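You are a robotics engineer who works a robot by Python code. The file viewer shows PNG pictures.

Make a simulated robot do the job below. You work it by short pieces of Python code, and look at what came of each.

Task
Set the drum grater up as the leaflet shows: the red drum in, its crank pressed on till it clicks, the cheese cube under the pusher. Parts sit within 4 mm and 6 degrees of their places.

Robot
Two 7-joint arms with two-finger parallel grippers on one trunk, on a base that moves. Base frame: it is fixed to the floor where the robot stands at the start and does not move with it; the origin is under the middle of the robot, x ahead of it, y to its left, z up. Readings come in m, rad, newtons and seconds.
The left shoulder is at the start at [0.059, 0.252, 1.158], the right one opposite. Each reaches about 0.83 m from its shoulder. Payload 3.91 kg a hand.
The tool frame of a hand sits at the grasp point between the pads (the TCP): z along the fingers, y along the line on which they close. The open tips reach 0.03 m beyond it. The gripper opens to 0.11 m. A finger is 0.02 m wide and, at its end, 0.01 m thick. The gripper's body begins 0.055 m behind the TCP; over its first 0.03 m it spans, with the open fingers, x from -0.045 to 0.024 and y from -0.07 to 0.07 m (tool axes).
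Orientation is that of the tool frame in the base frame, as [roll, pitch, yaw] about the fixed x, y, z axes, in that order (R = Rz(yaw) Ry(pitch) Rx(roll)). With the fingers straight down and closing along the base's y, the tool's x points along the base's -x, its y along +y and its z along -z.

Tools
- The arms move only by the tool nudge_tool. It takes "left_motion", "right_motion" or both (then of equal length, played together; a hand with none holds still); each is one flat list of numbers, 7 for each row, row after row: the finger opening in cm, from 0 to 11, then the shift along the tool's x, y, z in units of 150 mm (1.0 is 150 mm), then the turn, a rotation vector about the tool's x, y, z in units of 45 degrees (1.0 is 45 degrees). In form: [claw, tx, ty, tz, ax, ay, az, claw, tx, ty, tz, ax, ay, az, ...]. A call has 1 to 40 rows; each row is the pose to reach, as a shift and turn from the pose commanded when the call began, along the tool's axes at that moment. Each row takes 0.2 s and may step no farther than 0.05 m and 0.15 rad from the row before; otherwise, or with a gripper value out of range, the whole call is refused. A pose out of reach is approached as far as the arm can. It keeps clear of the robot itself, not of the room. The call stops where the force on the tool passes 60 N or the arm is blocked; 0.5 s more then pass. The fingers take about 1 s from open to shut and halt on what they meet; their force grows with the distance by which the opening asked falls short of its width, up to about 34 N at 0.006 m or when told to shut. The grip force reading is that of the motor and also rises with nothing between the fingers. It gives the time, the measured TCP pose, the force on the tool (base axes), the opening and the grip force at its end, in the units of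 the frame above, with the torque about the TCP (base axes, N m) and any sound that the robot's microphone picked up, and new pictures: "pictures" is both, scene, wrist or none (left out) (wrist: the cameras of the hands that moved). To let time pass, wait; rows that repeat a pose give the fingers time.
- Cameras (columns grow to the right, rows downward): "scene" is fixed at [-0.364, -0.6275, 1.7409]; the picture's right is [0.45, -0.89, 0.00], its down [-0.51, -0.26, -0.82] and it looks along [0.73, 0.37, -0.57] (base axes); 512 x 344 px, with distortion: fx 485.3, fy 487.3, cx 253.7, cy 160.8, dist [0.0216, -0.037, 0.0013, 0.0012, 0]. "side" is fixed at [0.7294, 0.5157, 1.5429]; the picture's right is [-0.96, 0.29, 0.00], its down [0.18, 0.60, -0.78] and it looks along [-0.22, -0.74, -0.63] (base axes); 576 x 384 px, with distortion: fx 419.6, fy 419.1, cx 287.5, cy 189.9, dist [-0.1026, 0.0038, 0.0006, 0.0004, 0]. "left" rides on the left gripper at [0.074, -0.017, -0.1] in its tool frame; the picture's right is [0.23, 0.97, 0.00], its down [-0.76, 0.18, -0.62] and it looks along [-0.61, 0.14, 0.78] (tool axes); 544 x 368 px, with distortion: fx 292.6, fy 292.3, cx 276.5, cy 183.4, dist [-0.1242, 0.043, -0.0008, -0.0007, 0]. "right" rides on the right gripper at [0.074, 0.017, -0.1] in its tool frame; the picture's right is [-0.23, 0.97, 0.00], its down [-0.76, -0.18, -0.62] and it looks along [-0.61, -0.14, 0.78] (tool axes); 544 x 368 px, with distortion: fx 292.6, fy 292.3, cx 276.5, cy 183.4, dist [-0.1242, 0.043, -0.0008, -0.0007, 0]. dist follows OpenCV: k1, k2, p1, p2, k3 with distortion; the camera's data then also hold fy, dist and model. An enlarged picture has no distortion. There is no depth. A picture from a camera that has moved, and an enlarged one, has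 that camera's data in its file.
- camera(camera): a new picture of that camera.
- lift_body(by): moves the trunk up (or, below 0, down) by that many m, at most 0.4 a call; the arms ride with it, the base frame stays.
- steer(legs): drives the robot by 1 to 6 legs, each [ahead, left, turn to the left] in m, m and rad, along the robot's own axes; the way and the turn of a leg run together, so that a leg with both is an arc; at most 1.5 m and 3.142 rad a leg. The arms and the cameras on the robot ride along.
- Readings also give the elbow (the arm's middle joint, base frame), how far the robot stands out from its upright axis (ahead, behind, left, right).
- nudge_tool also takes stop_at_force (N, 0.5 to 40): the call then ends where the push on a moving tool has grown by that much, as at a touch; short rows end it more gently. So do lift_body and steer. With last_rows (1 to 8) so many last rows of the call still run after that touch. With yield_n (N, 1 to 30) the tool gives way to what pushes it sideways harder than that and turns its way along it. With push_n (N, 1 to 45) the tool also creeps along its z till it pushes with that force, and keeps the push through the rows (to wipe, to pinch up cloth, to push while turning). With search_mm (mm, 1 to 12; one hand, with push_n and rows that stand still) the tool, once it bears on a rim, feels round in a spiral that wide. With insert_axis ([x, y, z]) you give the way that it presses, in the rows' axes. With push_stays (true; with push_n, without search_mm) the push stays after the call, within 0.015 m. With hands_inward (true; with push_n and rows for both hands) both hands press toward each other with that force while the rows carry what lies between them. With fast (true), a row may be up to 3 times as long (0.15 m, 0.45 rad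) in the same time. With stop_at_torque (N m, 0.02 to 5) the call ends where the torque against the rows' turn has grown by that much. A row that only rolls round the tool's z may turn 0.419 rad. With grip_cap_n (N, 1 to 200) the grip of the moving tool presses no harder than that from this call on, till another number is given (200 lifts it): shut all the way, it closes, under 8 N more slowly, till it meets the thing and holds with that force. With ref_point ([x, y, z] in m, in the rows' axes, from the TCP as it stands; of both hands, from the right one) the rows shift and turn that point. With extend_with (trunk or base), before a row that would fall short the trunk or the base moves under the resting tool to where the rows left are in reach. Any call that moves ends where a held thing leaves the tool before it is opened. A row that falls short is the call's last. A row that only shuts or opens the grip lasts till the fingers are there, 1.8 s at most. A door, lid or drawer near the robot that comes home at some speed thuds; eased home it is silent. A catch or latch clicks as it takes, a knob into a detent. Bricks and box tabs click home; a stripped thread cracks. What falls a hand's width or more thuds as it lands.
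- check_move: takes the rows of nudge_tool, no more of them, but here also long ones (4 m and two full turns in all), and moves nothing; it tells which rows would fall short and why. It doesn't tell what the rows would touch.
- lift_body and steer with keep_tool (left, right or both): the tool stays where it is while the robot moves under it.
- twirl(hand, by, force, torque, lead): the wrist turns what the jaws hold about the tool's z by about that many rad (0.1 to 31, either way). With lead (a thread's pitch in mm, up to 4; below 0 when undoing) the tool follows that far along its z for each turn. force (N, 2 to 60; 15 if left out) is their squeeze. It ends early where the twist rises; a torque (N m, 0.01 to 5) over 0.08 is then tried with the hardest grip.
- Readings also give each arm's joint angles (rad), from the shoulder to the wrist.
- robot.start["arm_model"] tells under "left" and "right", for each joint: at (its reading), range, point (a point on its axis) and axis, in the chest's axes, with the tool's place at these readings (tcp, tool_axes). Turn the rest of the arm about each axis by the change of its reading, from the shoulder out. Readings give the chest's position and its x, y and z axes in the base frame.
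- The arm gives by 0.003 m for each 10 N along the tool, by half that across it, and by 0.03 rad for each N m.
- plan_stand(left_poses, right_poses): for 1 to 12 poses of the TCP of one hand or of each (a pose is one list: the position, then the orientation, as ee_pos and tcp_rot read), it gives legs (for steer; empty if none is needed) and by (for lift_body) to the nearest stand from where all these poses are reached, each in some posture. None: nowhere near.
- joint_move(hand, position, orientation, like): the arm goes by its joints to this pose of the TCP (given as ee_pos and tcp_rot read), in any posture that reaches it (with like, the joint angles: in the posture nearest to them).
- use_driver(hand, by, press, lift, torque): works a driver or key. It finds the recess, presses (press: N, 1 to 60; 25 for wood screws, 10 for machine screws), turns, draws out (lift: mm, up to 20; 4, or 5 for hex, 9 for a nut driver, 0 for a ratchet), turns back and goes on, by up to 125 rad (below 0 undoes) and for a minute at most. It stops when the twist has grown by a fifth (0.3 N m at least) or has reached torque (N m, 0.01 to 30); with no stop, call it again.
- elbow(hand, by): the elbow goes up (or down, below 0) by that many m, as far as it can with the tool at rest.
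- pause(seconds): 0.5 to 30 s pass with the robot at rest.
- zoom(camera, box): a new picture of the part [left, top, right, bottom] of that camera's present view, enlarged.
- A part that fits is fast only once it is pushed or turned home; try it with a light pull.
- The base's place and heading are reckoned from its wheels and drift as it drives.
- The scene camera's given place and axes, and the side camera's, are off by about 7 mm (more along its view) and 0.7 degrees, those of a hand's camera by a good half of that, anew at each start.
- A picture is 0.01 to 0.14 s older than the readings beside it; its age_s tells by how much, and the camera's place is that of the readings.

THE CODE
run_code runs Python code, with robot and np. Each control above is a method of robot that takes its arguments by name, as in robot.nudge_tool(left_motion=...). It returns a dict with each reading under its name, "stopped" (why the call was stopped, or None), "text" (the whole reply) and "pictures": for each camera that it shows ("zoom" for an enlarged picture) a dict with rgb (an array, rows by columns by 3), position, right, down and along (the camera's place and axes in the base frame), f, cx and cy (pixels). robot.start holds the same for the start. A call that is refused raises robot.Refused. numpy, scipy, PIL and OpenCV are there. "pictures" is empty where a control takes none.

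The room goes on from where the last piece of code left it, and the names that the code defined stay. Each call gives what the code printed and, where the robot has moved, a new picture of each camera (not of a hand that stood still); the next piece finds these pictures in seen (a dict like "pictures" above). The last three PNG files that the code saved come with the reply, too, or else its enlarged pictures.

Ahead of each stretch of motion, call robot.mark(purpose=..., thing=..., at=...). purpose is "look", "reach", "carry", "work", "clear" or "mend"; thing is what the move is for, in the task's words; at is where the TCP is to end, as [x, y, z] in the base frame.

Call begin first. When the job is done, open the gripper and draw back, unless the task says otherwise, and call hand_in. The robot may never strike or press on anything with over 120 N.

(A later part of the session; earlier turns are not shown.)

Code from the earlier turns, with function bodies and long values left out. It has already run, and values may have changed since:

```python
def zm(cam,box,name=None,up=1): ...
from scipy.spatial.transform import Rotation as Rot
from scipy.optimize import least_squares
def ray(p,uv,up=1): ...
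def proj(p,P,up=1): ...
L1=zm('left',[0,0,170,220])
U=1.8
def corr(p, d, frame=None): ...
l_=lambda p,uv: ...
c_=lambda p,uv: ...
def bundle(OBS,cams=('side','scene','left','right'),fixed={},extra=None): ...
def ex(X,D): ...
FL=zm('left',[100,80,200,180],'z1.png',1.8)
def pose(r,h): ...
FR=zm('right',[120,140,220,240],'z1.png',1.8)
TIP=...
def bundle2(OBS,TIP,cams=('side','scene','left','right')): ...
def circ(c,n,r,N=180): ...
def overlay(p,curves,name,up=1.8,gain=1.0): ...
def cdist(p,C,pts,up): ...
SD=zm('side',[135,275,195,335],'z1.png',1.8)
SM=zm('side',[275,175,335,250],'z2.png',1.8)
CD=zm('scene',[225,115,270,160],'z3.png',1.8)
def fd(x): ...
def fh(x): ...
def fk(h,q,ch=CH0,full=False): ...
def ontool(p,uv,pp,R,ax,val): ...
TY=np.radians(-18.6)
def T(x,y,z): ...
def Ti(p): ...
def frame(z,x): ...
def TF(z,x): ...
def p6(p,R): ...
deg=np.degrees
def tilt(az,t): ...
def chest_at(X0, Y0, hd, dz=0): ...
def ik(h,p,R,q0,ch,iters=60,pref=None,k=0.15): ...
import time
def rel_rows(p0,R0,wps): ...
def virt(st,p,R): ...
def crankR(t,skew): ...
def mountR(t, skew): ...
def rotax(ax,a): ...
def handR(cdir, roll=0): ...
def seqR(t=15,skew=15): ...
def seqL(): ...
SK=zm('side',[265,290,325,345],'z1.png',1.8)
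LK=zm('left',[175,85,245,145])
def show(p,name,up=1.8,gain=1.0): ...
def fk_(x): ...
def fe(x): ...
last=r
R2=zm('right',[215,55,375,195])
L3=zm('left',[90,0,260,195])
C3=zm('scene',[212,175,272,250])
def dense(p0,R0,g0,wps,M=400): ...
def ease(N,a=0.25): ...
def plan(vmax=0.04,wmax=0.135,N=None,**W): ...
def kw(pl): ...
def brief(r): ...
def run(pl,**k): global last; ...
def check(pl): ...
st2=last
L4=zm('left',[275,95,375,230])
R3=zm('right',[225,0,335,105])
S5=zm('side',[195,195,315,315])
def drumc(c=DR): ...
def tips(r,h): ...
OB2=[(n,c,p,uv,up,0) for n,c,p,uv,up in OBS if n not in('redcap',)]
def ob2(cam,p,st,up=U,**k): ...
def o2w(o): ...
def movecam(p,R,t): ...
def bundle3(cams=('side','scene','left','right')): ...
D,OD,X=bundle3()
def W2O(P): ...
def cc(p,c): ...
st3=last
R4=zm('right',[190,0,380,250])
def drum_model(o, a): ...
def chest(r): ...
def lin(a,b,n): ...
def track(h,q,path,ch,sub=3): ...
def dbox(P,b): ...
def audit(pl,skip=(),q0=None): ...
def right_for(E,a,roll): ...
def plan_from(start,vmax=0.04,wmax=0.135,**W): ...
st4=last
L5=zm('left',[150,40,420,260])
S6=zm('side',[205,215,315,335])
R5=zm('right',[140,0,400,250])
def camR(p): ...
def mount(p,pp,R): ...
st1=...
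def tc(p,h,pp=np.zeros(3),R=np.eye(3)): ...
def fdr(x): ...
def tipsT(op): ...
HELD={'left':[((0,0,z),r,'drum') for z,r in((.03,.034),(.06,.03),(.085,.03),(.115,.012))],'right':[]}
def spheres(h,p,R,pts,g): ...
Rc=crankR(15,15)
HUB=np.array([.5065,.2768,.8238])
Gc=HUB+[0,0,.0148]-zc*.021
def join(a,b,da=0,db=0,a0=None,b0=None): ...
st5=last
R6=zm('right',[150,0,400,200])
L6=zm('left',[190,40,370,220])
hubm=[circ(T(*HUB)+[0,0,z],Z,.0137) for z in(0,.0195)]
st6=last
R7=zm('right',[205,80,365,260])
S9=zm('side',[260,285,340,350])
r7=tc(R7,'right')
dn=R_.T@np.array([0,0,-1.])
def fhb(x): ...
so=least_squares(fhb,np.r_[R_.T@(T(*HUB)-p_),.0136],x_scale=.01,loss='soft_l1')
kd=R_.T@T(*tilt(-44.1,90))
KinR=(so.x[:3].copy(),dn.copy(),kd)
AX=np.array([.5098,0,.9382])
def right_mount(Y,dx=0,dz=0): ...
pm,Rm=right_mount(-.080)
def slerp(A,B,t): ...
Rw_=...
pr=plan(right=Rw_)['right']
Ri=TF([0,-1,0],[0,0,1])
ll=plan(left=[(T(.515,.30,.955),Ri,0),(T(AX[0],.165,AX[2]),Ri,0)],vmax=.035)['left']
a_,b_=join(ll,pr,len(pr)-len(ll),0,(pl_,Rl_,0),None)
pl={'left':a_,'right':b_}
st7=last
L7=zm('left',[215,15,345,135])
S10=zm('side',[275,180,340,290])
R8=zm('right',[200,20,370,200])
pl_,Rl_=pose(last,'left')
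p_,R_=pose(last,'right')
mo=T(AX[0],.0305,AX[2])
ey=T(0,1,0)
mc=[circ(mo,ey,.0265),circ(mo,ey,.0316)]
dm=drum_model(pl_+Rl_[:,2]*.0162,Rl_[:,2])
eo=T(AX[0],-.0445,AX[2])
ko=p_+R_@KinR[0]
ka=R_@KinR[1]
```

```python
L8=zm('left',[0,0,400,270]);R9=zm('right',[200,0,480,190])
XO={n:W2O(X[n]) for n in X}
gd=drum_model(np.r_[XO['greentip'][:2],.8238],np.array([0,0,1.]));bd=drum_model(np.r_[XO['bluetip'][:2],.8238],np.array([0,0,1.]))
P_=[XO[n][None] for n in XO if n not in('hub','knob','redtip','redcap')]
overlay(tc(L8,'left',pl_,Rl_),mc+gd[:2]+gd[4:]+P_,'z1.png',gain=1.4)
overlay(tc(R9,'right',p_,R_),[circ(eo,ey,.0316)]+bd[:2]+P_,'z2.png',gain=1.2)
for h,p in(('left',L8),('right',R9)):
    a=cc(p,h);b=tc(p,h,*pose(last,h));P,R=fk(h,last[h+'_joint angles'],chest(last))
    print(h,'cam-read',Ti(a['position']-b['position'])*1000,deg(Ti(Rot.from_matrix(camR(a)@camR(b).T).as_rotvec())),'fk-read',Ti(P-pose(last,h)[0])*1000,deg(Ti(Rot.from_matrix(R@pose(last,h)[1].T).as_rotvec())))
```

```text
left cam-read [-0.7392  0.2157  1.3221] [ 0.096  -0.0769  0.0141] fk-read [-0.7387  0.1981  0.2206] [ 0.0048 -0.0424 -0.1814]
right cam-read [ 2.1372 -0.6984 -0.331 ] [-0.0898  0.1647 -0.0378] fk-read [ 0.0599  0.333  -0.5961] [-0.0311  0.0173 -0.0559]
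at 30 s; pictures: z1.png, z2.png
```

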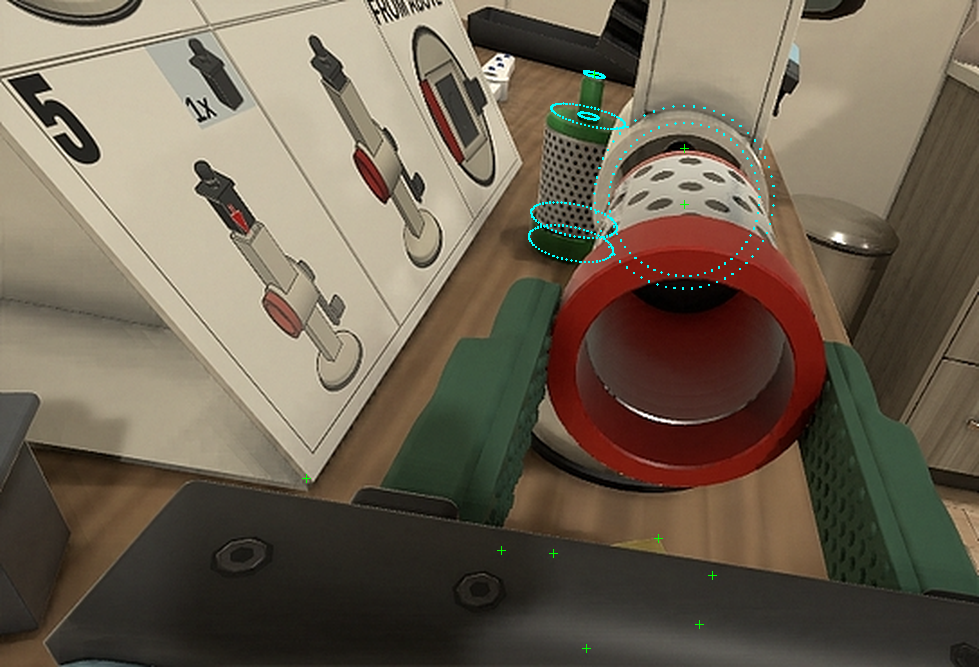

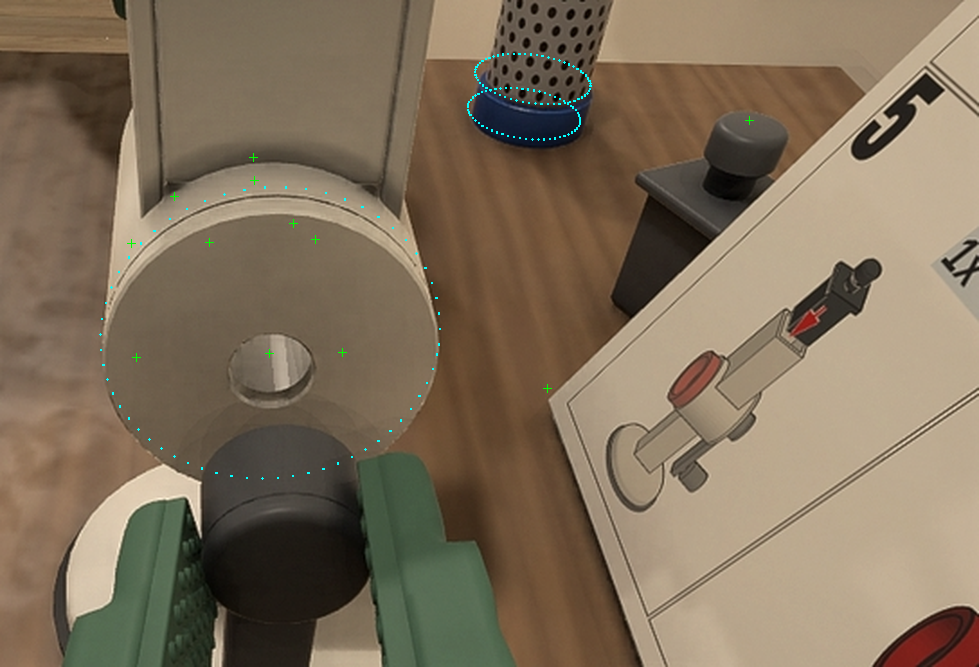

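```python
from scipy.ndimage import map_coordinates, gaussian_filter
def snap(p,pts,C,w=4,up=U):
    im=gaussian_filter(p['rgb'].astype(float),(0.7,0.7,0));uv=proj(p,C,up);out=[]
    pts=np.array(pts,float)
    # shift the model onto the points first, for the normals
    sh=np.zeros(2)
    for it in range(8):
        j=np.linalg.norm((uv+sh)[None]-pts[:,None],axis=2).argmin(1);sh+=(pts-(uv+sh)[j]).mean(0)
    for q,i in zip(pts,j):
        t=uv[(i+1)%(len(uv)-1)]-uv[(i-1)%(len(uv)-1)];t/=np.linalg.norm(t);n=np.array([-t[1],t[0]])
        s=np.arange(-w-1,w+1.01,.25);g=0
        for o in(-3,-1.5,0,1.5,3):
            P=(q+t*o+np.outer(s,n)+.5)/up-.5
            g=g+np.stack([map_coordinates(im[...,c],[P[:,1],P[:,0]],order=3,mode='nearest',prefilter=False) for c in range(3)],1)
        d=np.linalg.norm(np.gradient(g,axis=0),axis=1);d[:4]=0;d[-4:]=0;k=d.argmax()
        out.append(q+n*s[k] if 4<k<len(s)-5 else q)
    return np.array(out)
S11=zm('side',[283,190,328,270],'z1.png',1.8)
show(L7,'z2.png',gain=1.3);show(R8,'z3.png',gain=1.3)
```

```text
at 30 s; pictures: z1.png, z2.png, z3.png
```

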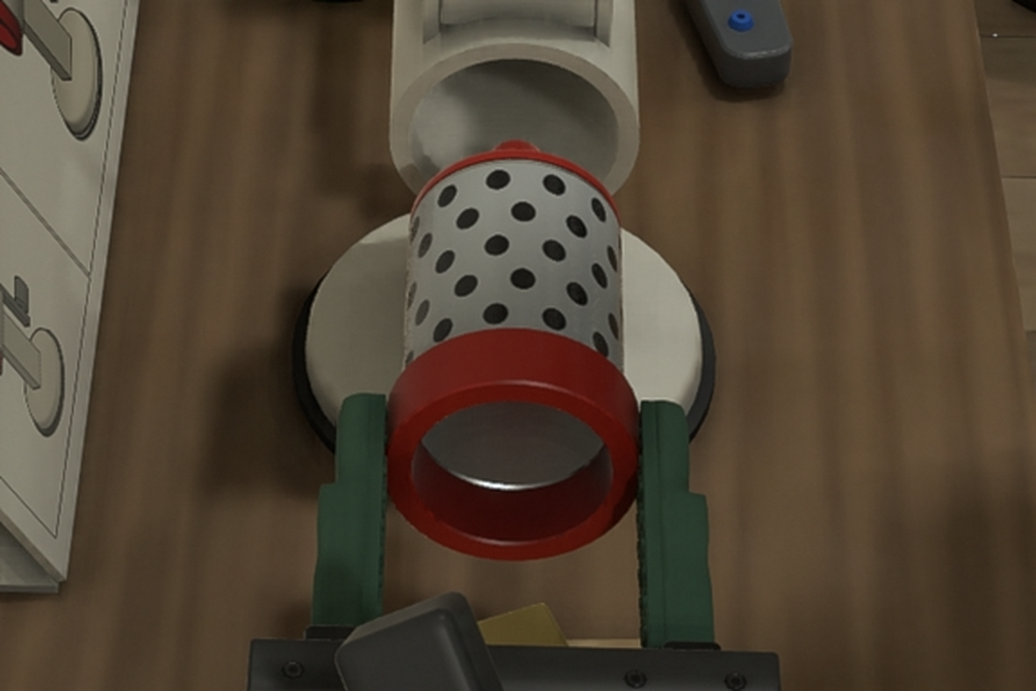

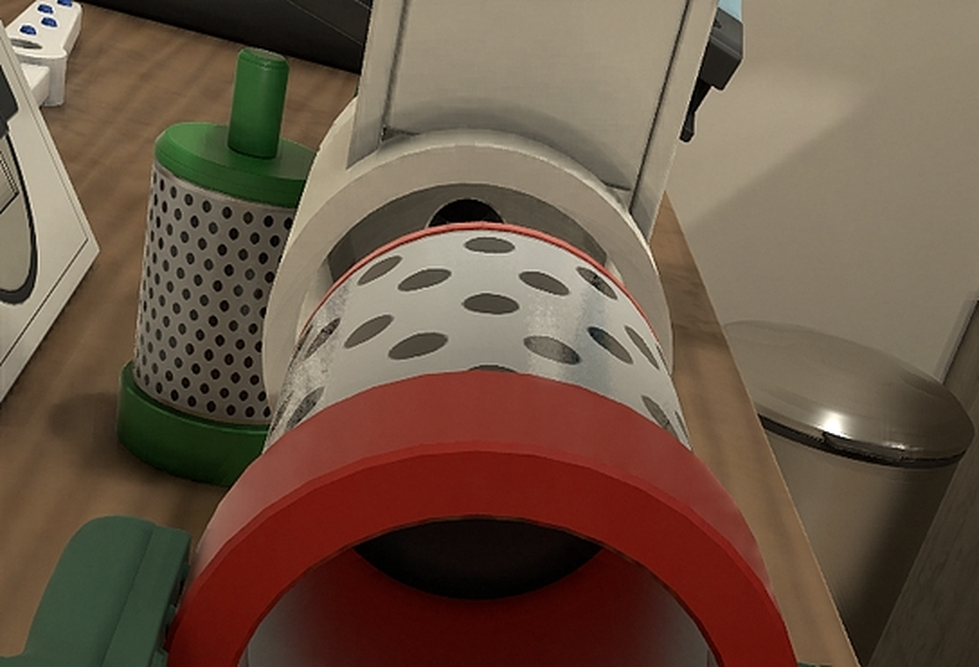

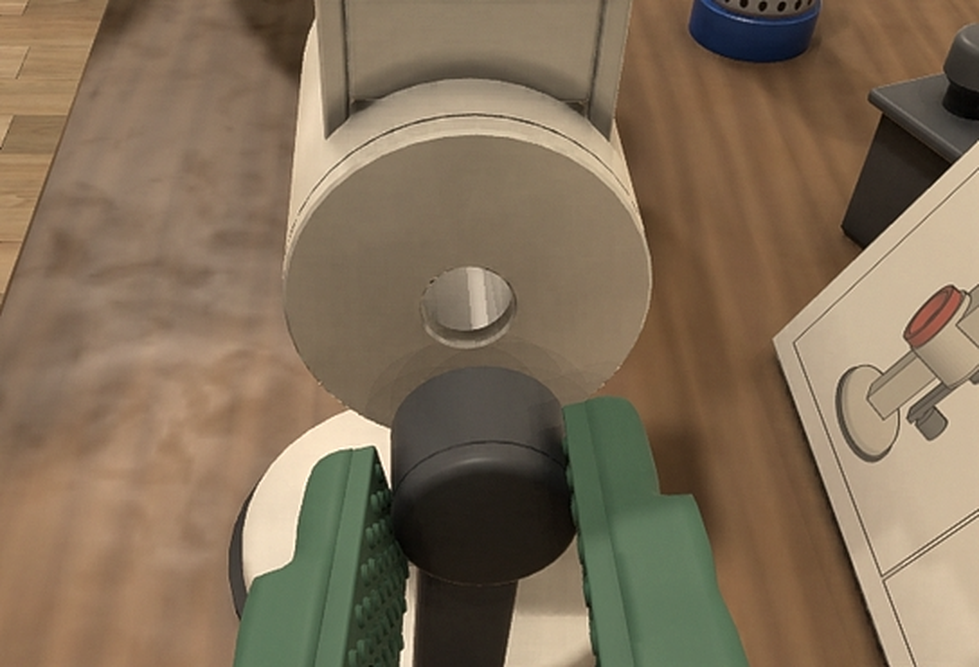

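```python
NOM={'left':(np.array([.074,-.017,-.1]),None),'right':(np.array([.074,.017,-.1]),None)}
VIEW={('left',0):(FL,robot.start),('left',1):(L3,st1),('left',2):(L4,st2),('left',7):(L7,st7),
      ('right',0):(FR,robot.start),('right',1):(R2,st1),('right',2):(R3,st2),('right',3):(R4,st3),('right',4):(R5,st4),('right',5):(R6,st5),('right',6):(R7,st6),('right',7):(R8,st7)}
for h in NOM:
    Rm_=Rot.from_matrix([mount(p,*pose(r_,h))[1] for (hh,s_),(p,r_) in VIEW.items() if hh==h]).mean().as_matrix();NOM[h]=(NOM[h][0],Rm_)
def best_pose(h,p,r_):
    pp,R=pose(r_,h);Rc_=camR(p)@NOM[h][1].T;Ra=slerp(R,Rc_,.5);pc=p['position']-Ra@NOM[h][0]
    return (pp+pc)/2,Ra
EST={k:best_pose(k[0],*v) for k,v in VIEW.items()}
CIR=[]  # camera, picture, state, object, circle key, points
def ci(cam,p,st,obj,**k):
    for key,pts in k.items(): CIR.append([cam,p,st,obj,key,np.array(pts,float)])
ci('side',SM,0,'H',mi=[(408,280),(430,229),(480,204),(520,200),(580,214),(615,243),(631,285),(605,340),(560,363),(515,368),(460,356),(420,320)],mo=[(387,285),(410,338),(460,373),(520,385),(590,369),(635,330),(653,285),(620,218),(520,183),(420,213)])
ci('left',L1,0,'H',mi=[(190,125),(211,150),(205,195),(180,228),(158,235),(137,205),(146,160),(168,132)])
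ci('left',L4,2,'H',mi=[(420,352),(440,305),(497,283),(550,302),(574,352),(550,400),(495,419),(440,398)],mo=[(406,352),(430,406),(495,432),(560,410),(588,352)])
ci('left',L7,7,'H',mi=[(330,250),(380,207),(430,188),(470,184),(520,190),(570,216),(605,252)],mo=[(264,370),(265,320),(280,265),(320,200),(380,160),(470,143),(550,162),(620,215),(660,280),(674,345)])
ci('right',R8,7,'H',eo=[(285,300),(295,350),(325,392),(365,417),(600,388),(635,340),(652,275),(635,210),(590,164),(530,139),(470,134),(400,146),(340,180),(298,235)],eh=[(420,310),(435,338),(468,348),(502,336),(517,305),(500,275),(468,265),(436,278)])
ci('scene',C3,0,'H',eo=[(468,270),(480,308),(505,317),(550,295),(595,242),(616,180),(605,138),(575,126)],eh=[(524,235),(535,247),(557,232),(563,210),(552,201),(532,214)])
ci('side',SD,0,'DT',c0=[(400,601),(450,626),(500,632),(560,620),(620,586),(670,535)],c1=[(380,537),(430,567),(480,575),(540,566),(600,535),(660,475),(680,390)],s=[(330,327),(400,346),(470,336),(540,298),(590,240)],sh=[(400,212),(430,226),(460,216)])
ci('scene',CD,0,'DT',c0=[(365,490),(400,519),(440,532),(580,508),(597,485)],c1=[(380,452),(430,474),(480,480),(540,470),(585,445)],s=[(385,219),(430,241),(480,247),(540,237),(575,217)],sh=[(452,170),(478,181),(505,171)])
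ci('right',R3,2,'DT',c1=[(302,160),(340,95),(400,54),(470,39),(540,52),(590,100),(610,160)],s=[(365,412),(420,370),(490,351),(560,354),(620,388)],sh=[(468,485),(490,468),(515,464),(538,472)])
ci('right',R4,3,'DR',c0=[(325,140),(365,88),(420,63),(460,58),(520,69),(565,103)],c1=[(320,215),(360,165),(420,137),(480,131),(540,146),(580,182)],s=[(370,508),(430,480),(500,467),(560,468),(610,480)])
ci('left',L5,2,'DR4',c0=[(280,345),(300,262),(350,215),(410,193),(470,189),(540,203),(600,245),(636,310),(641,360),(610,430),(540,482),(460,494),(380,477),(315,425)],c1=[(380,163),(430,146),(480,143),(530,152),(580,182)])
ci('side',S6,4,'DR4',c0=[(378,365),(400,325),(450,300),(505,292),(560,298),(610,322),(627,350),(600,395),(550,423),(490,433),(430,425),(390,400)],c1=[(390,268),(440,240),(500,230),(560,235),(600,254)],s=[(450,48),(490,42),(530,49)])
ci('left',L6,7,'DL',c0=[(263,430),(290,500),(350,556),(420,582),(480,588),(560,576),(630,538),(685,470),(704,400),(680,310),(620,247),(550,215),(490,208),(420,217),(350,250),(290,310)],c1=[(340,210),(400,172),(450,159),(490,157),(550,168),(610,198)],s=[(410,86),(450,67),(490,62),(530,70),(570,93)])
ci('left',L7,7,'DL',c1=[(280,435),(350,394),(420,375),(490,370),(560,381),(630,409),(680,446)],s=[(350,277),(400,245),(450,231),(490,229),(540,238),(590,265),(630,305)])
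ci('side',S11,7,'DL',c0=[(388,475),(410,522),(460,552),(515,560),(570,550),(618,518),(638,475)],c1=[(410,363),(460,336),(515,328),(570,337),(615,366)],s=[(430,195),(470,168),(515,159),(560,168),(600,197)])
ci('side',S11,0,'H',mi=[(411,130),(430,88),(470,65),(515,59),(560,66),(600,92),(618,135)],mo=[(391,140),(402,180),(638,140),(628,180)])
ci('right',R8,7,'KR',k0=[(398,405),(430,377),(480,366),(525,374),(558,400)],k1=[(410,468),(445,448),(490,441),(530,448),(560,467)])
ci('right',R7,6,'KR',k0=[(405,172),(440,146),(480,138),(520,143),(552,165)],k1=[(415,245),(450,222),(490,215),(530,219),(560,238)])
ci('side',SK,0,'KT',k0=[(575,612),(610,638),(650,646),(695,631),(727,595)],k1=[(590,572),(620,586),(650,590),(690,581)])
ci('left',LK,0,'KT',k0=[(645,200),(700,181),(750,196),(778,232)],k1=[(660,222),(700,221),(740,240),(768,275)])
ci('right',R6,5,'KT',k0=[(468,265),(490,243),(520,236),(550,244),(570,268)],k1=[(480,290),(500,277),(525,273),(555,280)])
PT=[(n,c,p,uv,(2 if p is L4 or p is R3 else st)) for n,c,p,uv,up,st in OB2 if n not in('mouth','hole','redcap')]
PT+=[('greentip','left',L7,np.array([263,55.]),7),('c1','left',L8,np.array([660,539.]),7),('pknob','right',R9,np.array([751,126.]),7),('knob','right',R6,np.array([513,592.]),5),('b3','right',R6,np.array([156,430.]),5),('b1','right',R6,np.array([32,571.]),5),('c4','right',R6,np.array([141,616.]),5)][:5]
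TPS=[(c,p,uv,{'L':'left','R':'right'}[h],0,(sx,sy),.11) for c,p,uv,h,sx,sy in TIP]
TPS+=[('side',S5,(347,414),'left',2,(1,-1),.0832),('side',S5,(699,367),'left',2,(1,1),.0832),('side',S5,(146,84),'right',2,(-1,-1),.086),('side',S5,(194,90),'right',2,(1,-1),.086),('side',S5,(240,261),'right',2,(-1,1),.086),
      ('side',S11,(385,394),'left',7,(1,-1),.0585),('side',S11,(643,401),'left',7,(1,1),.0585)]
names=sorted({o[0] for o in PT});keys=list(EST)
G0=dict(mx=.4927,my=-.1335,mz=.937,yaw=TY,L=.075,ri=.0265,ro=.0316,rh=.008,rc=.029,hc=.0175,rb=.0253,zs=.0778,zt=.084,rs=.0063,ztip=.1075,dx=.8226,dy=-.0134,tz=.8235,
        rx=.0364,rz=.0615,ra=-.608,lx=0,lz=.0162,la=0,kx=.0043,kz=.0366,kr=.0135,kh=.0153,hx=.5677,hy=.1011,tw=.0095,ty=0,tt=.03,ox=-.001,oy=0,oa=.001)
gk=list(G0)
def unpack(x):
    Dd={c:x[6*i:6*i+6] for i,c in enumerate(('side','scene','left','right'))};i=24
    g=dict(zip(gk,x[i:i+len(gk)]));i+=len(gk)
    dl={k:x[i+6*j:i+6*j+6] for j,k in enumerate(keys)};i+=6*len(keys)
    return Dd,g,dl,dict(zip(names,x[i:].reshape(-1,3)))
def world(x):
    Dd,g,dl,Xx=unpack(x);Ro,to=o2w([g['ox'],g['oy'],g['oa']]);TP={}
    for k in keys:
        pp,R=EST[k];pp=pp+dl[k][:3];R=Rot.from_rotvec(dl[k][3:]).as_matrix()@R
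        TP[k]=(Ro@pp+to,Ro@R) if k[1] else (pp,R)
    M={h:(NOM[h][0]+NOM[h][1]@Dd[h][:3],NOM[h][1]@Rot.from_rotvec(Dd[h][3:]).as_matrix()) for h in NOM};cache={}
    def cam(c,p,st):
        if id(p) not in cache:
            if c in M:
                pp,R=TP[(c,st)];q=dict(p);q['position']=pp+R@M[c][0];q['right'],q['down'],q['along']=(R@M[c][1]).T
            else: q=corr(p,Dd[c])
            cache[id(p)]=q
        return cache[id(p)]
    def circle(obj,key,st):
        if obj=='H':
            n=np.array([-np.sin(g['yaw']),np.cos(g['yaw']),0]);m=np.array([g['mx'],g['my'],g['mz']])
            return {'mi':(m,n,g['ri']),'mo':(m,n,g['ro']),'eo':(m-n*g['L'],n,g['ro']),'eh':(m-n*g['L'],n,g['rh'])}[key]
        if obj[0]=='K':
            if obj=='KT': o,a=np.array([g['hx'],g['hy'],g['tz']]),np.array([0,0,1.])
            else: pp,R=TP[('right',st)];o,a=pp+R@[g['kx'],0,g['kz']],-R@np.array([.259,0,.966])
            return (o+a*{'k0':0,'k1':g['kh']}[key],a,g['kr'])
        if obj=='DT': o,a=np.array([g['dx'],g['dy'],g['tz']]),np.array([0,0,1.])
        elif obj=='DL': pp,R=TP[('left',7)];o,a=pp+R@[g['lx'],0,g['lz']],R@[np.sin(g['la']),0,np.cos(g['la'])]
        else: pp,R=TP[('right',3 if obj=='DR' else 4)];o,a=pp+R@[g['rx'],0,g['rz']],R@[np.sin(g['ra']),0,-np.cos(g['ra'])]
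        z,r={'c0':(0,g['rc']),'c1':(g['hc'],g['rc']),'s':(g['zs'],g['rb']),'sh':(g['zt'],g['rs'])}[key]
        return o+a*z,a,r
    return Dd,g,dl,Xx,TP,M,cam,circle
def cdv(p,C,pts):
    uv=proj(p,C,U);a=uv[:-1];e=uv[1:]-a;w=pts[:,None]-a
    t=np.clip((w*e).sum(2)/(e*e).sum(1),0,1);d=np.linalg.norm(w-t[...,None]*e,axis=2);i=d.argmin(1);j=np.arange(len(pts))
    return (e[i,0]*w[j,i,1]-e[i,1]*w[j,i,0])/np.linalg.norm(e[i],axis=1)
def F(x,det=False):
    Dd,g,dl,Xx,TP,M,cam,circle=world(x);r=[];info=[]
    for c,p,st,obj,key,pts in CIR:
        o,a,rr=circle(obj,key,st);q=cam(c,p,st);sig=np.hypot(1.2,.00025*p['f']*U/np.linalg.norm(o-q['position']))
        e=cdv(q,circ(o,a,rr,120),pts);r.append(e/sig);info.append((c,st,obj,key,round(e.mean(),1),round(np.abs(e).max(),1)))
    for n,c,p,uv,st in PT:
        q=cam(c,p,st);sig=np.hypot(1.5,.0004*p['f']*U/np.linalg.norm(Xx[n]-q['position']));e=(proj(q,Xx[n],U)[0]-uv);r.append(e/sig)
        if np.abs(e/sig).max()>1.8:info.append((n,c,st,np.round(e,1).tolist()))
    for c,p,uv,h,st,(sx,sy),op in TPS:
        pp,R=TP[(h,st)];e=proj(cam(c,p,st),pp+R@[sx*g['tw'],sy*(op/2+g['ty']),g['tt']],U)[0]-uv;r.append(e/3)
        if np.abs(e).max()>4:info.append(('tip',c,h,st,np.round(e,1).tolist()))
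    for c in Dd:
        k=1 if c in('side','scene') else .55;r+=[Dd[c][:3]/(np.array([.004,.004,.007])*k),Dd[c][3:]/(.008*k)]
    for k in keys: r+=[dl[k][:3]/.0007,dl[k][3:]/.002]
    r.append(np.array([(g['tw']-.0095)/.001,g['ty']/.0005,(g['tt']-.03)/.001,g['ox']/.005,g['oy']/.005,g['oa']/.01]+list(ex(Xx,Dd))))
    r.append((Xx['redtip']-[g['dx'],g['dy'],g['tz']+g['ztip']])/.0002)
    r.append((Xx['hub'][:2]-[g['hx'],g['hy']])/.0003)
    v=Xx['h2']-Xx['h1']+Xx['h4']-Xx['h3'];w=Xx['h3']-Xx['h1']+Xx['h4']-Xx['h2'];n=np.array([-np.sin(g['yaw']),np.cos(g['yaw']),0]);t=np.cross(n,[0,0,1])
    hc=(Xx['h1']+Xx['h2']+Xx['h3']+Xx['h4'])/4
    r.append(np.array([v@t/.0004,w@n/.0004,(hc-[g['mx'],g['my'],0])@t/.0002]))
    pp,R=TP[('right',3)];r.append(np.array([((pp+R@[g['rx'],0,g['rz']])[2]-g['tz'])/.0005,(R@[np.sin(g['ra']),0,-np.cos(g['ra'])])@T(*tilt(30,90))/.01]))
    pp,R=TP[('right',6)];r.append(np.array([((pp+R@[g['kx'],0,g['kz']])[2]-g['tz'])/.0005]))
    return info if det else np.concatenate(r)
x0=np.r_[np.concatenate([D[c] for c in('side','scene','left','right')]),list(G0.values()),np.zeros(6*len(keys)),np.ravel([X[n] for n in names])]
W_=world(x0)
for cI in CIR: cI[5]=snap(cI[1],cI[5],None if False else np.array(circ(*W_[7](cI[3],cI[4],cI[2]))),3) if False else cI[5]
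t0=time.time();sol=least_squares(F,x0,x_scale=.01,loss='soft_l1',max_nfev=14);print(time.time()-t0,sol.cost,len(sol.fun))
xs=sol.x;Dd,g,dl,Xx,TP,M,cam,circle=world(xs)
for c in Dd: print(c,Dd[c][:3]*1000,deg(Dd[c][3:]))
print({k:round(float(v),4) for k,v in g.items()},deg(g['yaw']))
for k in keys: print(k,np.round(Ti(dl[k][:3])*1000,1),np.round(deg(dl[k][3:]),2))
print(F(xs,True))
```

```text
80.92182230949402 143.3064488990761 655
side [ 0.3548 -1.3364  1.5366] [-0.0951  0.0916  0.0506]
scene [1.1939 5.8189 4.8306] [-0.772   0.1741 -0.1252]
left [-0.2185  1.1082 -2.7637] [-0.185  -0.1652 -0.1603]
right [-2.0478 -1.884  -7.8198] [ 0.3469 -0.4901 -0.2688]
{'mx': 0.493, 'my': -0.1362, 'mz': 0.9349, 'yaw': -0.3202, 'L': 0.074, 'ri': 0.0267, 'ro': 0.0318, 'rh': 0.0085, 'rc': 0.029, 'hc': 0.0173, 'rb': 0.0253, 'zs': 0.0788, 'zt': 0.0855, 'rs': 0.0066, 'ztip': 0.109, 'dx': 0.8245, 'dy': -0.0151, 'tz': 0.8204, 'rx': 0.0377, 'rz': 0.0663, 'ra': -0.5911, 'lx': 0.0019, 'lz': 0.014, 'la': -0.0106, 'kx': 0.0031, 'kz': 0.0401, 'kr': 0.0135, 'kh': 0.0158, 'hx': 0.5684, 'hy': 0.1, 'tw': 0.0096, 'ty': 0.0007, 'tt': 0.0303, 'ox': 0.0004, 'oy': 0.0, 'oa': -0.0005} -18.346868980920895
('left', 0) [-0.3  0.1 -0. ] [ 0.01  0.01 -0.02]
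('left', 1) [ 0.2  0.1 -0.1] [ 0.02 -0.03  0.04]
('left', 2) [-0.1 -0.1 -0.4] [ 0.02 -0.03  0.06]
('left', 7) [0.1 0.1 0.2] [-0.02 -0.   -0.07]
('right', 0) [ 0.3 -0.1 -0.3] [-0.02 -0.03 -0.02]
('right', 1) [ 0.2 -0.1  0.2] [ 0.01 -0.01  0.02]
('right', 2) [-0.1  0.   0. ] [-0.05  0.21  0.01]
('right', 3) [-0.  -0.  -0.2] [-0.01  0.03 -0.  ]
('right', 4) [-0.6  0.3  0.2] [ 0.05 -0.01 -0.08]
('right', 5) [ 0.  -0.2  0.5] [-0.01  0.01 -0.02]
('right', 6) [-0.  -0.  -0.2] [ 0.  0. -0.]
('right', 7) [ 0.2 -0.1  0.2] [-0.03  0.03 -0.05]
[('side', 0, 'H', 'mi', np.float64(0.3), np.float64(3.1)), ('side', 0, 'H', 'mo', np.float64(0.0), np.float64(2.7)), ('left', 0, 'H', 'mi', np.float64(-0.5), np.float64(1.6)), ('left', 2, 'H', 'mi', np.float64(0.8), np.float64(1.8)), ('left', 2, 'H', 'mo', np.float64(0.3), np.float64(0.8)), ('left', 7, 'H', 'mi', np.float64(-0.4), np.float64(1.8)), ('left', 7, 'H', 'mo', np.float64(0.4), np.float64(4.3)), ('right', 7, 'H', 'eo', np.float64(0.2), np.float64(2.6)), ('right', 7, 'H', 'eh', np.float64(-0.3), np.float64(1.4)), ('scene', 0, 'H', 'eo', np.float64(-0.0), np.float64(3.5)), ('scene', 0, 'H', 'eh', np.float64(0.7), np.float64(2.6)), ('side', 0, 'DT', 'c0', np.float64(-0.3), np.float64(2.7)), ('side', 0, 'DT', 'c1', np.float64(-0.5), np.float64(4.3)), ('side', 0, 'DT', 's', np.float64(1.4), np.float64(3.0)), ('side', 0, 'DT', 'sh', np.float64(-0.3), np.float64(0.6)), ('scene', 0, 'DT', 'c0', np.float64(-0.9), np.float64(2.2)), ('scene', 0, 'DT', 'c1', np.float64(2.0), np.float64(2.6)), ('scene', 0, 'DT', 's', np.float64(-0.9), np.float64(1.3)), ('scene', 0, 'DT', 'sh', np.float64(0.0), np.float64(0.5)), ('right', 2, 'DT', 'c1', np.float64(-1.2), np.float64(3.5)), ('right', 2, 'DT', 's', np.float64(1.6), np.float64(7.1)), ('right', 2, 'DT',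 'sh', np.float64(0.5), np.float64(2.8)), ('right', 3, 'DR', 'c0', np.float64(-1.5), np.float64(8.6)), ('right', 3, 'DR', 'c1', np.float64(0.2), np.float64(2.6)), ('right', 3, 'DR', 's', np.float64(-1.4), np.float64(5.7)), ('left', 2, 'DR4', 'c0', np.float64(0.2), np.float64(3.0)), ('left', 2, 'DR4', 'c1', np.float64(-1.1), np.float64(3.5)), ('side', 4, 'DR4', 'c0', np.float64(-1.6), np.float64(4.7)), ('side', 4, 'DR4', 'c1', np.float64(-2.5), np.float64(4.7)), ('side', 4, 'DR4', 's', np.float64(0.5), np.float64(2.4)), ('left', 7, 'DL', 'c0', np.float64(0.1), np.float64(3.8)), ('left', 7, 'DL', 'c1', np.float64(-0.1), np.float64(0.6)), ('left', 7, 'DL', 's', np.float64(1.2), np.float64(4.3)), ('left', 7, 'DL', 'c1', np.float64(-0.3), np.float64(3.2)), ('left', 7, 'DL', 's', np.float64(-0.4), np.float64(2.1)), ('side', 7, 'DL', 'c0', np.float64(1.1), np.float64(2.7)), ('side', 7, 'DL', 'c1', np.float64(0.1), np.float64(1.0)), ('side', 7, 'DL', 's', np.float64(0.6), np.float64(2.5)), ('side', 0, 'H', 'mi', np.float64(-0.1), np.float64(1.5)), ('side', 0, 'H', 'mo', np.float64(0.4), np.float64(2.8)), ('right', 7, 'KR', 'k0', np.float64(1.3), np.float64(2.3)), ('right', 7, 'KR', 'k1', np.float64(0.3), np.float64(1.9)), ('right', 6, 'KR', 'k0', np.float64(-0.5), np.float64(1.5)), ('right', 6, 'KR', 'k1', np.float64(-1.4), np.float64(4.5)), ('side', 0, 'KT', 'k0', np.float64(-0.3), np.float64(1.2)), ('side', 0, 'KT', 'k1', np.float64(0.7), np.float64(2.0)), ('left', 0, 'KT', 'k0', np.float64(0.3), np.float64(1.7)), ('left', 0, 'KT', 'k1', np.float64(-0.7), np.float64(1.6)), ('right', 5, 'KT', 'k0', np.float64(-0.5), np.float64(1.2)), ('right', 5, 'KT', 'k1', np.float64(0.7), np.float64(1.1)), ('b4', 'left', 0, [-1.2, 3.3]), ('tip', 'left', 'left', 0, [-2.0, 4.2]), ('tip', 'side',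 'right', 2, [4.8, 2.2])]
at 30 s; pictures: none, as the robot has not moved
```

```python
nH=np.array([-np.sin(g['yaw']),np.cos(g['yaw']),0]);mH=np.array([g['mx'],g['my'],g['mz']])
Ro,to=o2w([g['ox'],g['oy'],g['oa']])
nO=Ro.T@nH;mO=Ro.T@(mH-to);XO={n:Ro.T@(Xx[n]-to) for n in Xx}
MT=dict(M);D={c:Dd[c] for c in Dd};OD=np.array([g['ox'],g['oy'],g['oa']])
print('mouth',Ti(mO),Ti(nO));print({n:np.round(Ti(XO[n]),4).tolist() for n in XO})
DinL=(np.array([g['lx'],0,g['lz']]),np.array([np.sin(g['la']),0,np.cos(g['la'])]))
tp,tR=TP[('left',7)];tp=Ro.T@(tp-to);tR=Ro.T@tR
def left_for(gap):
    R=frame(-nO,[0,0,1])@frame(DinL[1],[1,0,0]).T
    return mO+nO*(gap+g['hc'])-R@DinL[0],R
def via(h,true,want):
    # same relative move, applied to the read pose
    pp,R=pose(last,h);return pp+R@true[1].T@(want[0]-true[0]),R@true[1].T@want[1]
gap0=(tp+tR@(DinL[0]+DinL[1]*g['hc'])-mO)@nO;print('gap',gap0)
w1=via('left',(tp,tR),left_for(.078));w2=via('left',(tp,tR),left_for(-.002))
print(Ti(pose(last,'left')[0]),Ti(w1[0]),Ti(w2[0]),Ti(w2[1][:,2]))
pl_,Rl_=pose(last,'left')
rows=[(pl_+(w1[0]-pl_)*s,slerp(Rl_,w1[1],s),0) for s in(.4,1)]+[(w1[0]+(w2[0]-w1[0])*s,w2[1],0) for s in np.linspace(0,1,9)[1:]]
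robot.mark(purpose='work',thing='red drum',at=[float(v) for v in w2[0]])
r=run({'left':rows},stop_at_force=6);st8=last
L9=zm('left',[195,40,365,200],'z1.png',1.8);R10=zm('right',[225,55,335,175],'z2.png',1.8);S12=zm('side',[280,175,332,240],'z3.png',1.8)
```

```text
mouth [0.5104 0.0281 0.9349] [-0.005  1.     0.   ]
{'b1': [0.4731, 0.1, 0.8268], 'b2': [0.5512, 0.104, 0.8268], 'b3': [0.4688, 0.1784, 0.8268], 'b4': [0.5472, 0.183, 0.8267], 'bluetip': [0.6703, 0.3212, 0.9295], 'c1': [0.5006, 0.1195, 0.8621], 'c2': [0.5319, 0.1329, 0.8621], 'c3': [0.5186, 0.1635, 0.8621], 'c4': [0.4879, 0.1504, 0.8621], 'greentip': [0.5651, -0.1935, 0.9291], 'h1': [0.4872, -0.0307, 1.0293], 'h2': [0.4869, 0.0169, 1.0292], 'h3': [0.5341, -0.0298, 1.0288], 'h4': [0.534, 0.0166, 1.0287], 'hub': [0.5064, 0.2758, 0.84], 'knob': [0.5552, 0.2286, 0.8626], 'leaf': [0.6262, 0.0838, 0.8257], 'pknob': [0.693, 0.1446, 0.897], 'redtip': [0.7859, 0.2487, 0.9294]}
gap 0.10564450797980318
[0.5104 0.1646 0.9394] [0.5094 0.1369 0.9322] [0.5099 0.0569 0.9322] [ 0.0064 -0.9999  0.0107]
stopped: stopped in row 10 (left hand): the force on the tool changed by as much as was asked; the commanded pose now lies on the row's line, as far along as the tool got clock 35.5
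left T [0.5102 0.0586 0.933 ] z [ 0.0048 -0.9999  0.0137] x [0.0014 0.0137 0.9999] F(T) [-0.2  1.5 -0.6] tq [-0.01 -0.   -0.06] open 0.0571 grip 33.7 
   q [1.431, 0.382, -1.562, 1.709, -0.223, 0.401, -1.925] elbow [0.372 0.519 0.986]
right T [ 0.5081 -0.1148  0.9411] z [ 0.0619  0.9652 -0.2543] x [-0.2521  0.2616  0.9317] F(T) [ 0.2  0.8 -0.6] tq [-0.    0.01  0.01] open 0.0265 grip 34.3 
   q [1.339, 1.625, -1.501, 2.073, -0.113, 0.787, -2.339] elbow [ 0.276 -0.444  1.154]
["left joints allow a turn about the tool's z of: [1.745, -5.934]", "stopped in row 10 (left hand): the force on the tool changed by as much as was asked; the commanded pose now lies on the row's line, as far along as the tool got"]
at 35 s; pictures: scene, left, side, z1.png, z2.png, z3.png
```

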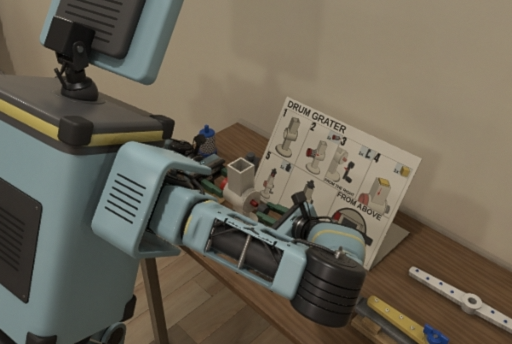

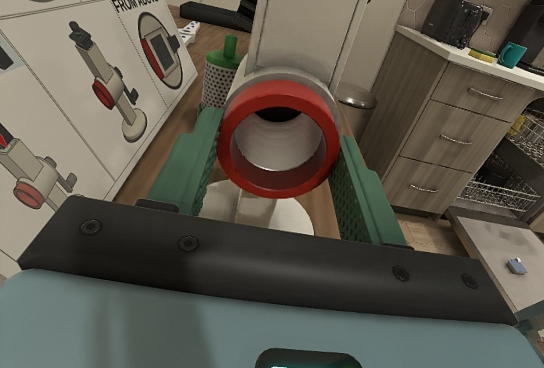

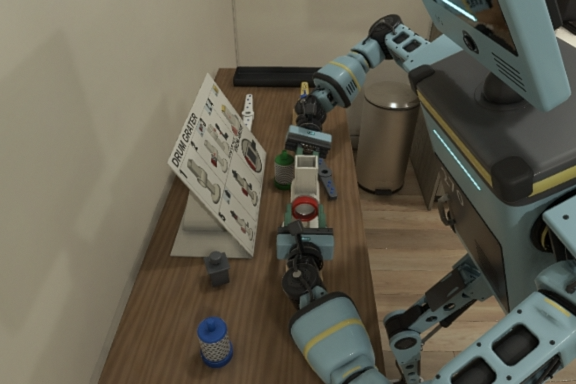

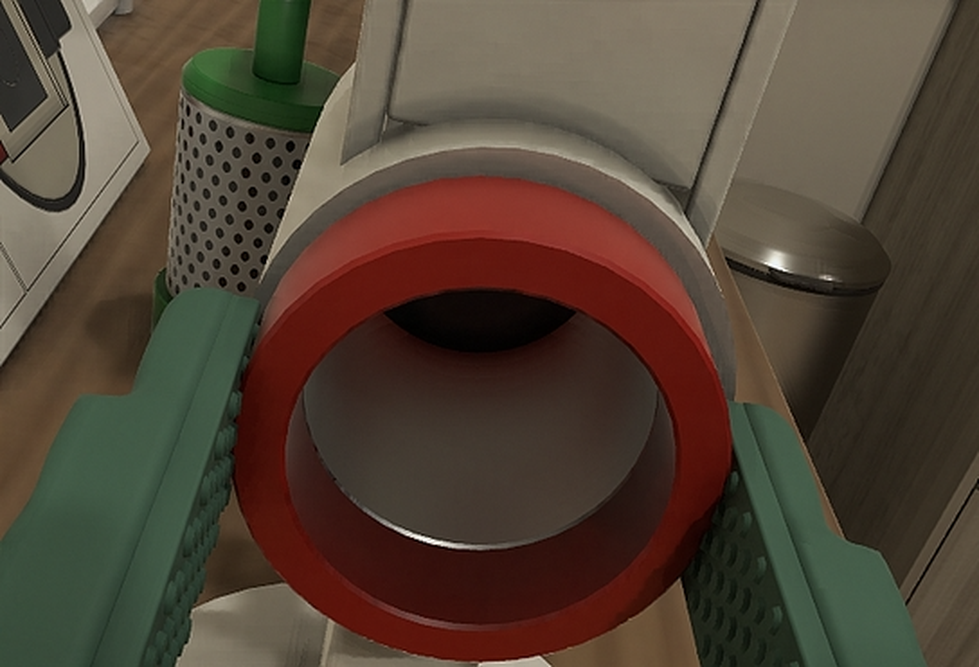

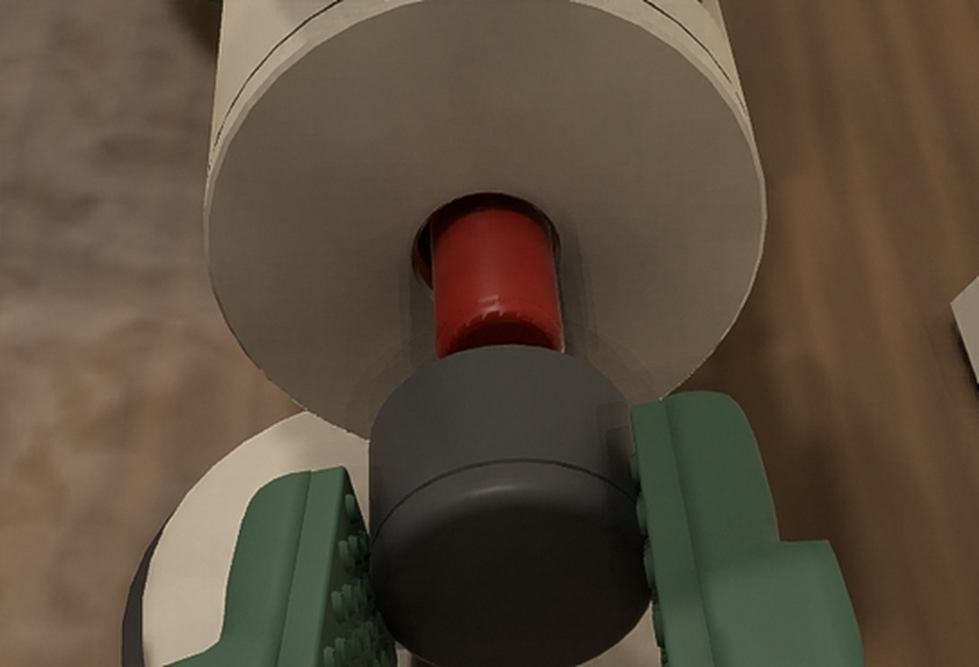

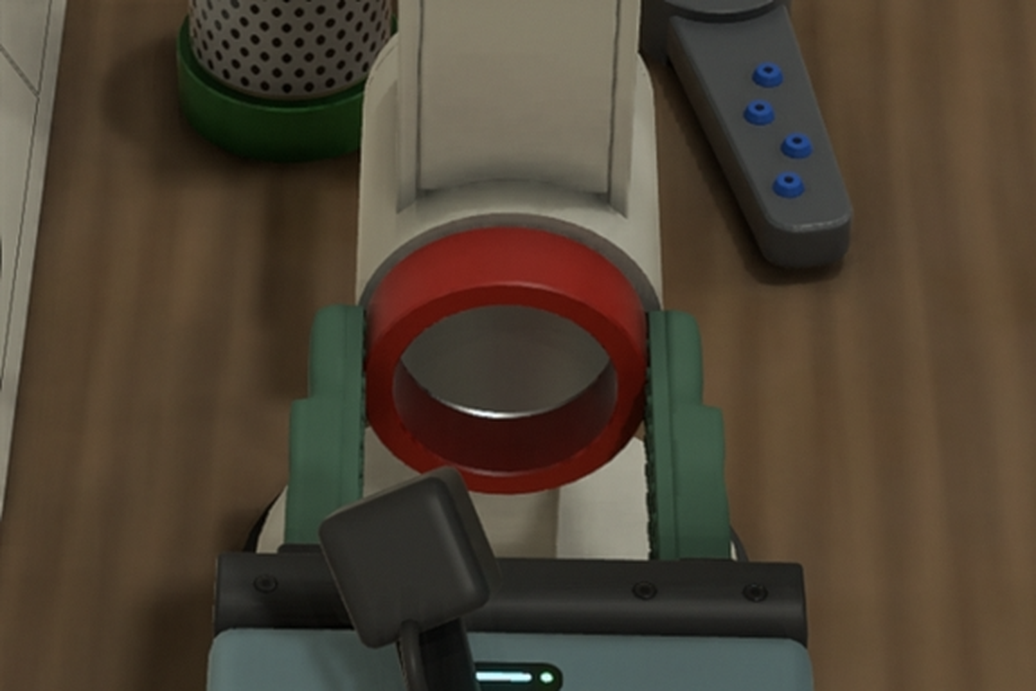

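```python
r10=tc(R10,'right');tpR,tRR=TP[('right',7)];nT=tRR.T@nH
print('axis in tool',nT,'hub axis',KinR[1],'end centre pred',tRR.T@(mH-nH*g['L']-tpR))
ka=np.array([.259,.003,.966]);ka/=np.linalg.norm(ka)
def sil(p,c,a,r,pts):
    out=[]
    for uv in pts:
        o,d=ray(p,uv,U);n=np.cross(d,a);out.append((abs((c-o)@n/np.linalg.norm(n))-r)*p['f']*U/np.linalg.norm(c-o))
    return out
e0=tRR.T@(mH-nH*g['L']-tpR)
EO=snap(r10,[(205,215),(212,290),(250,358),(305,410),(665,395),(730,320),(760,240),(764,170),(740,105),(690,52),(620,13),(400,12),(330,42),(260,100),(215,170)],circ(e0,nT,g['ro']))
EH=snap(r10,[(413,255),(425,220),(455,199),(490,192),(530,203),(557,235),(420,280)],circ(e0,nT,g['rh']),3)
k0=np.array([g['kx'],0,g['kz']])
K0=snap(r10,[(378,412),(420,368),(470,348),(510,345),(570,358),(615,392)],circ(k0,ka,g['kr']))
K1=np.array([(385,515),(430,477),(490,461),(550,463),(610,487)],float)
def fm(x):
    e=x[:3];k=x[3:6];sx=x[6];r=[]
    r+=list(cdv(r10,circ(e,nT,g['ro']),EO))+list(cdv(r10,circ(e,nT,g['rh']),EH))
    r+=list(cdv(r10,circ(k,ka,g['kr']),K0))+list(cdv(r10,circ(k-ka*g['kh'],ka,g['kr']),K1))
    r+=sil(r10,e+[0,sx,0]-nT*.008,nT,x[7],[(434,230),(436,300),(438,340),(552,230),(559,290),(563,330)])
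    return r+list((k-k0)/[.0005,.0005,.0005])+list((e-e0)/.001)
so=least_squares(fm,np.r_[e0,k0,0,.0066],x_scale=.01,loss='soft_l1');print(so.x,np.round(so.fun,1))
eT=so.x[:3]+[0,so.x[6],0];kT=so.x[3:6]
d_=eT-kT;print('hub->end plate: along',d_@nT,'lateral (table axes)',Ti(tRR@(d_-nT*(d_@nT))))
overlay(r10,[circ(eT-nT*s,nT,.0066) for s in(0,.0177)]+[circ(kT,ka,g['kr']),circ(so.x[:3],nT,g['ro'])],'z1.png',gain=1.3)
```

```text
axis in tool [0.2642 0.0012 0.9645] hub axis [0.259  0.0054 0.9659] end centre pred [0.0118 0.0006 0.0694]
[ 0.0116  0.0004  0.0699  0.0031 -0.0002  0.0402  0.0008  0.0069] [ 1.8 -1.9 -0.4 -1.3  1.   5.   0.  -1.1 -5.8 -3.3  4.   8.3  6.4  2.4 -3.7 -2.  -0.8 -1.2 -0.5  0.  -0.1  1.6  1.1  1.7  0.3 -0.5 -1.9 -0.2 -0.9 -2.4 -0.2
  1.1  1.7 -1.7  0.3  0.6  0.9  0.1 -1.1 -0.  -0.4  0.1 -0.2 -0.1  0.5]
hub->end plate: along 0.03090979648701254 lateral (table axes) [0.0012 0.     0.0007]
at 35 s; pictures: z1.png
```

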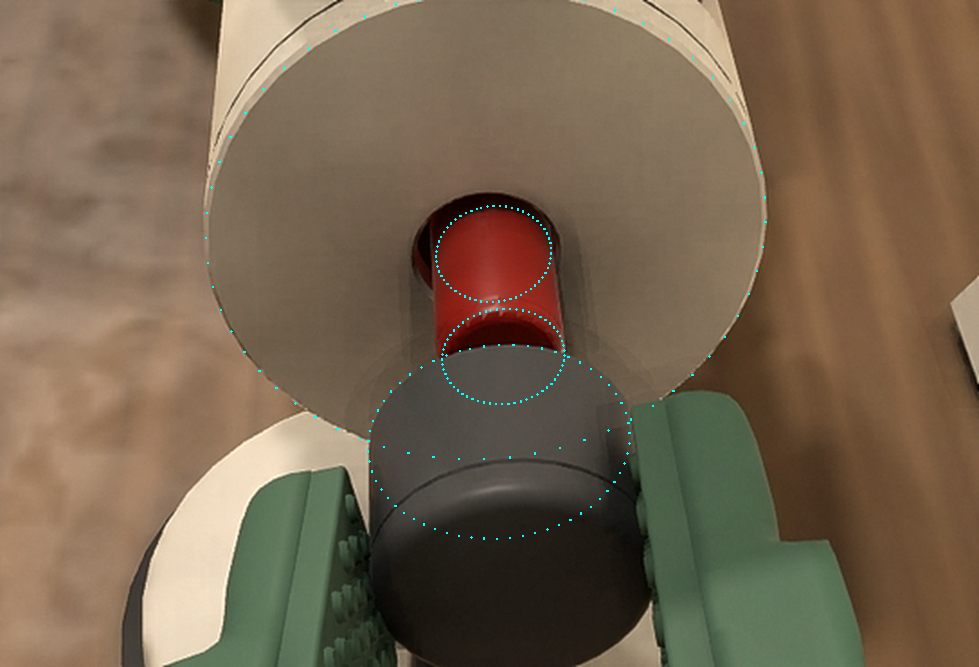

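```python
p_,R_=pose(last,'right');pR0=p_.copy()
nB=R_@nT;lat=T(.0011,0,.0003)
Rn=R_@Rot.from_rotvec(np.cross(ka,nT)).as_matrix()
base=p_+R_@kT-Rn@kT+lat
rows=[(base+nB*s,Rn,0) for s in(.004,.009,.013,.017,.021,.025,.029,.032)]
robot.mark(purpose='work',thing='crank',at=[float(v) for v in base+nB*.031])
r=run({'right':rows},stop_at_force=6);st9=last
print('advance',(pose(last,'right')[0]-pR0)@nB,'left moved',Ti(pose(last,'left')[0]-pose(st8,'left')[0]))
R11=zm('right',[225,55,335,175],'z1.png',1.8);C6=zm('scene',[222,180,282,235],'z2.png',1.8)
```

```text
stopped: stopped in row 5 (right hand): the force on the tool changed by as much as was asked; the commanded pose now lies on the row's line, as far along as the tool got clock 37.0
left T [0.5099 0.0594 0.9326] z [ 0.0038 -0.9999  0.0128] x [0.0008 0.0128 0.9999] F(T) [-0.9 -0.1  0.1] tq [ 0.03 -0.01 -0.05] open 0.0571 grip 33.8 
   q [1.431, 0.386, -1.562, 1.71, -0.225, 0.403, -1.923] elbow [0.371 0.521 0.983]
right T [ 0.5103 -0.1028  0.9409] z [ 0.061   0.9652 -0.2543] x [-0.2523  0.2614  0.9317] F(T) [ 0.4 -0.5  0.4] tq [-0.01 -0.03  0.  ] open 0.0265 grip 33.6 
   q [1.335, 1.6, -1.487, 2.087, -0.126, 0.749, -2.32] elbow [ 0.287 -0.443  1.149]
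["right joints allow a turn about the tool's z of: [5.236, -0.698]", "stopped in row 5 (right hand): the force on the tool changed by as much as was asked; the commanded pose now lies on the row's line, as far along as the tool got"]
advance 0.012041313946342546 left moved [-0.0003  0.0009 -0.0004]
at 37 s; pictures: scene, right, side, z1.png, z2.png
```

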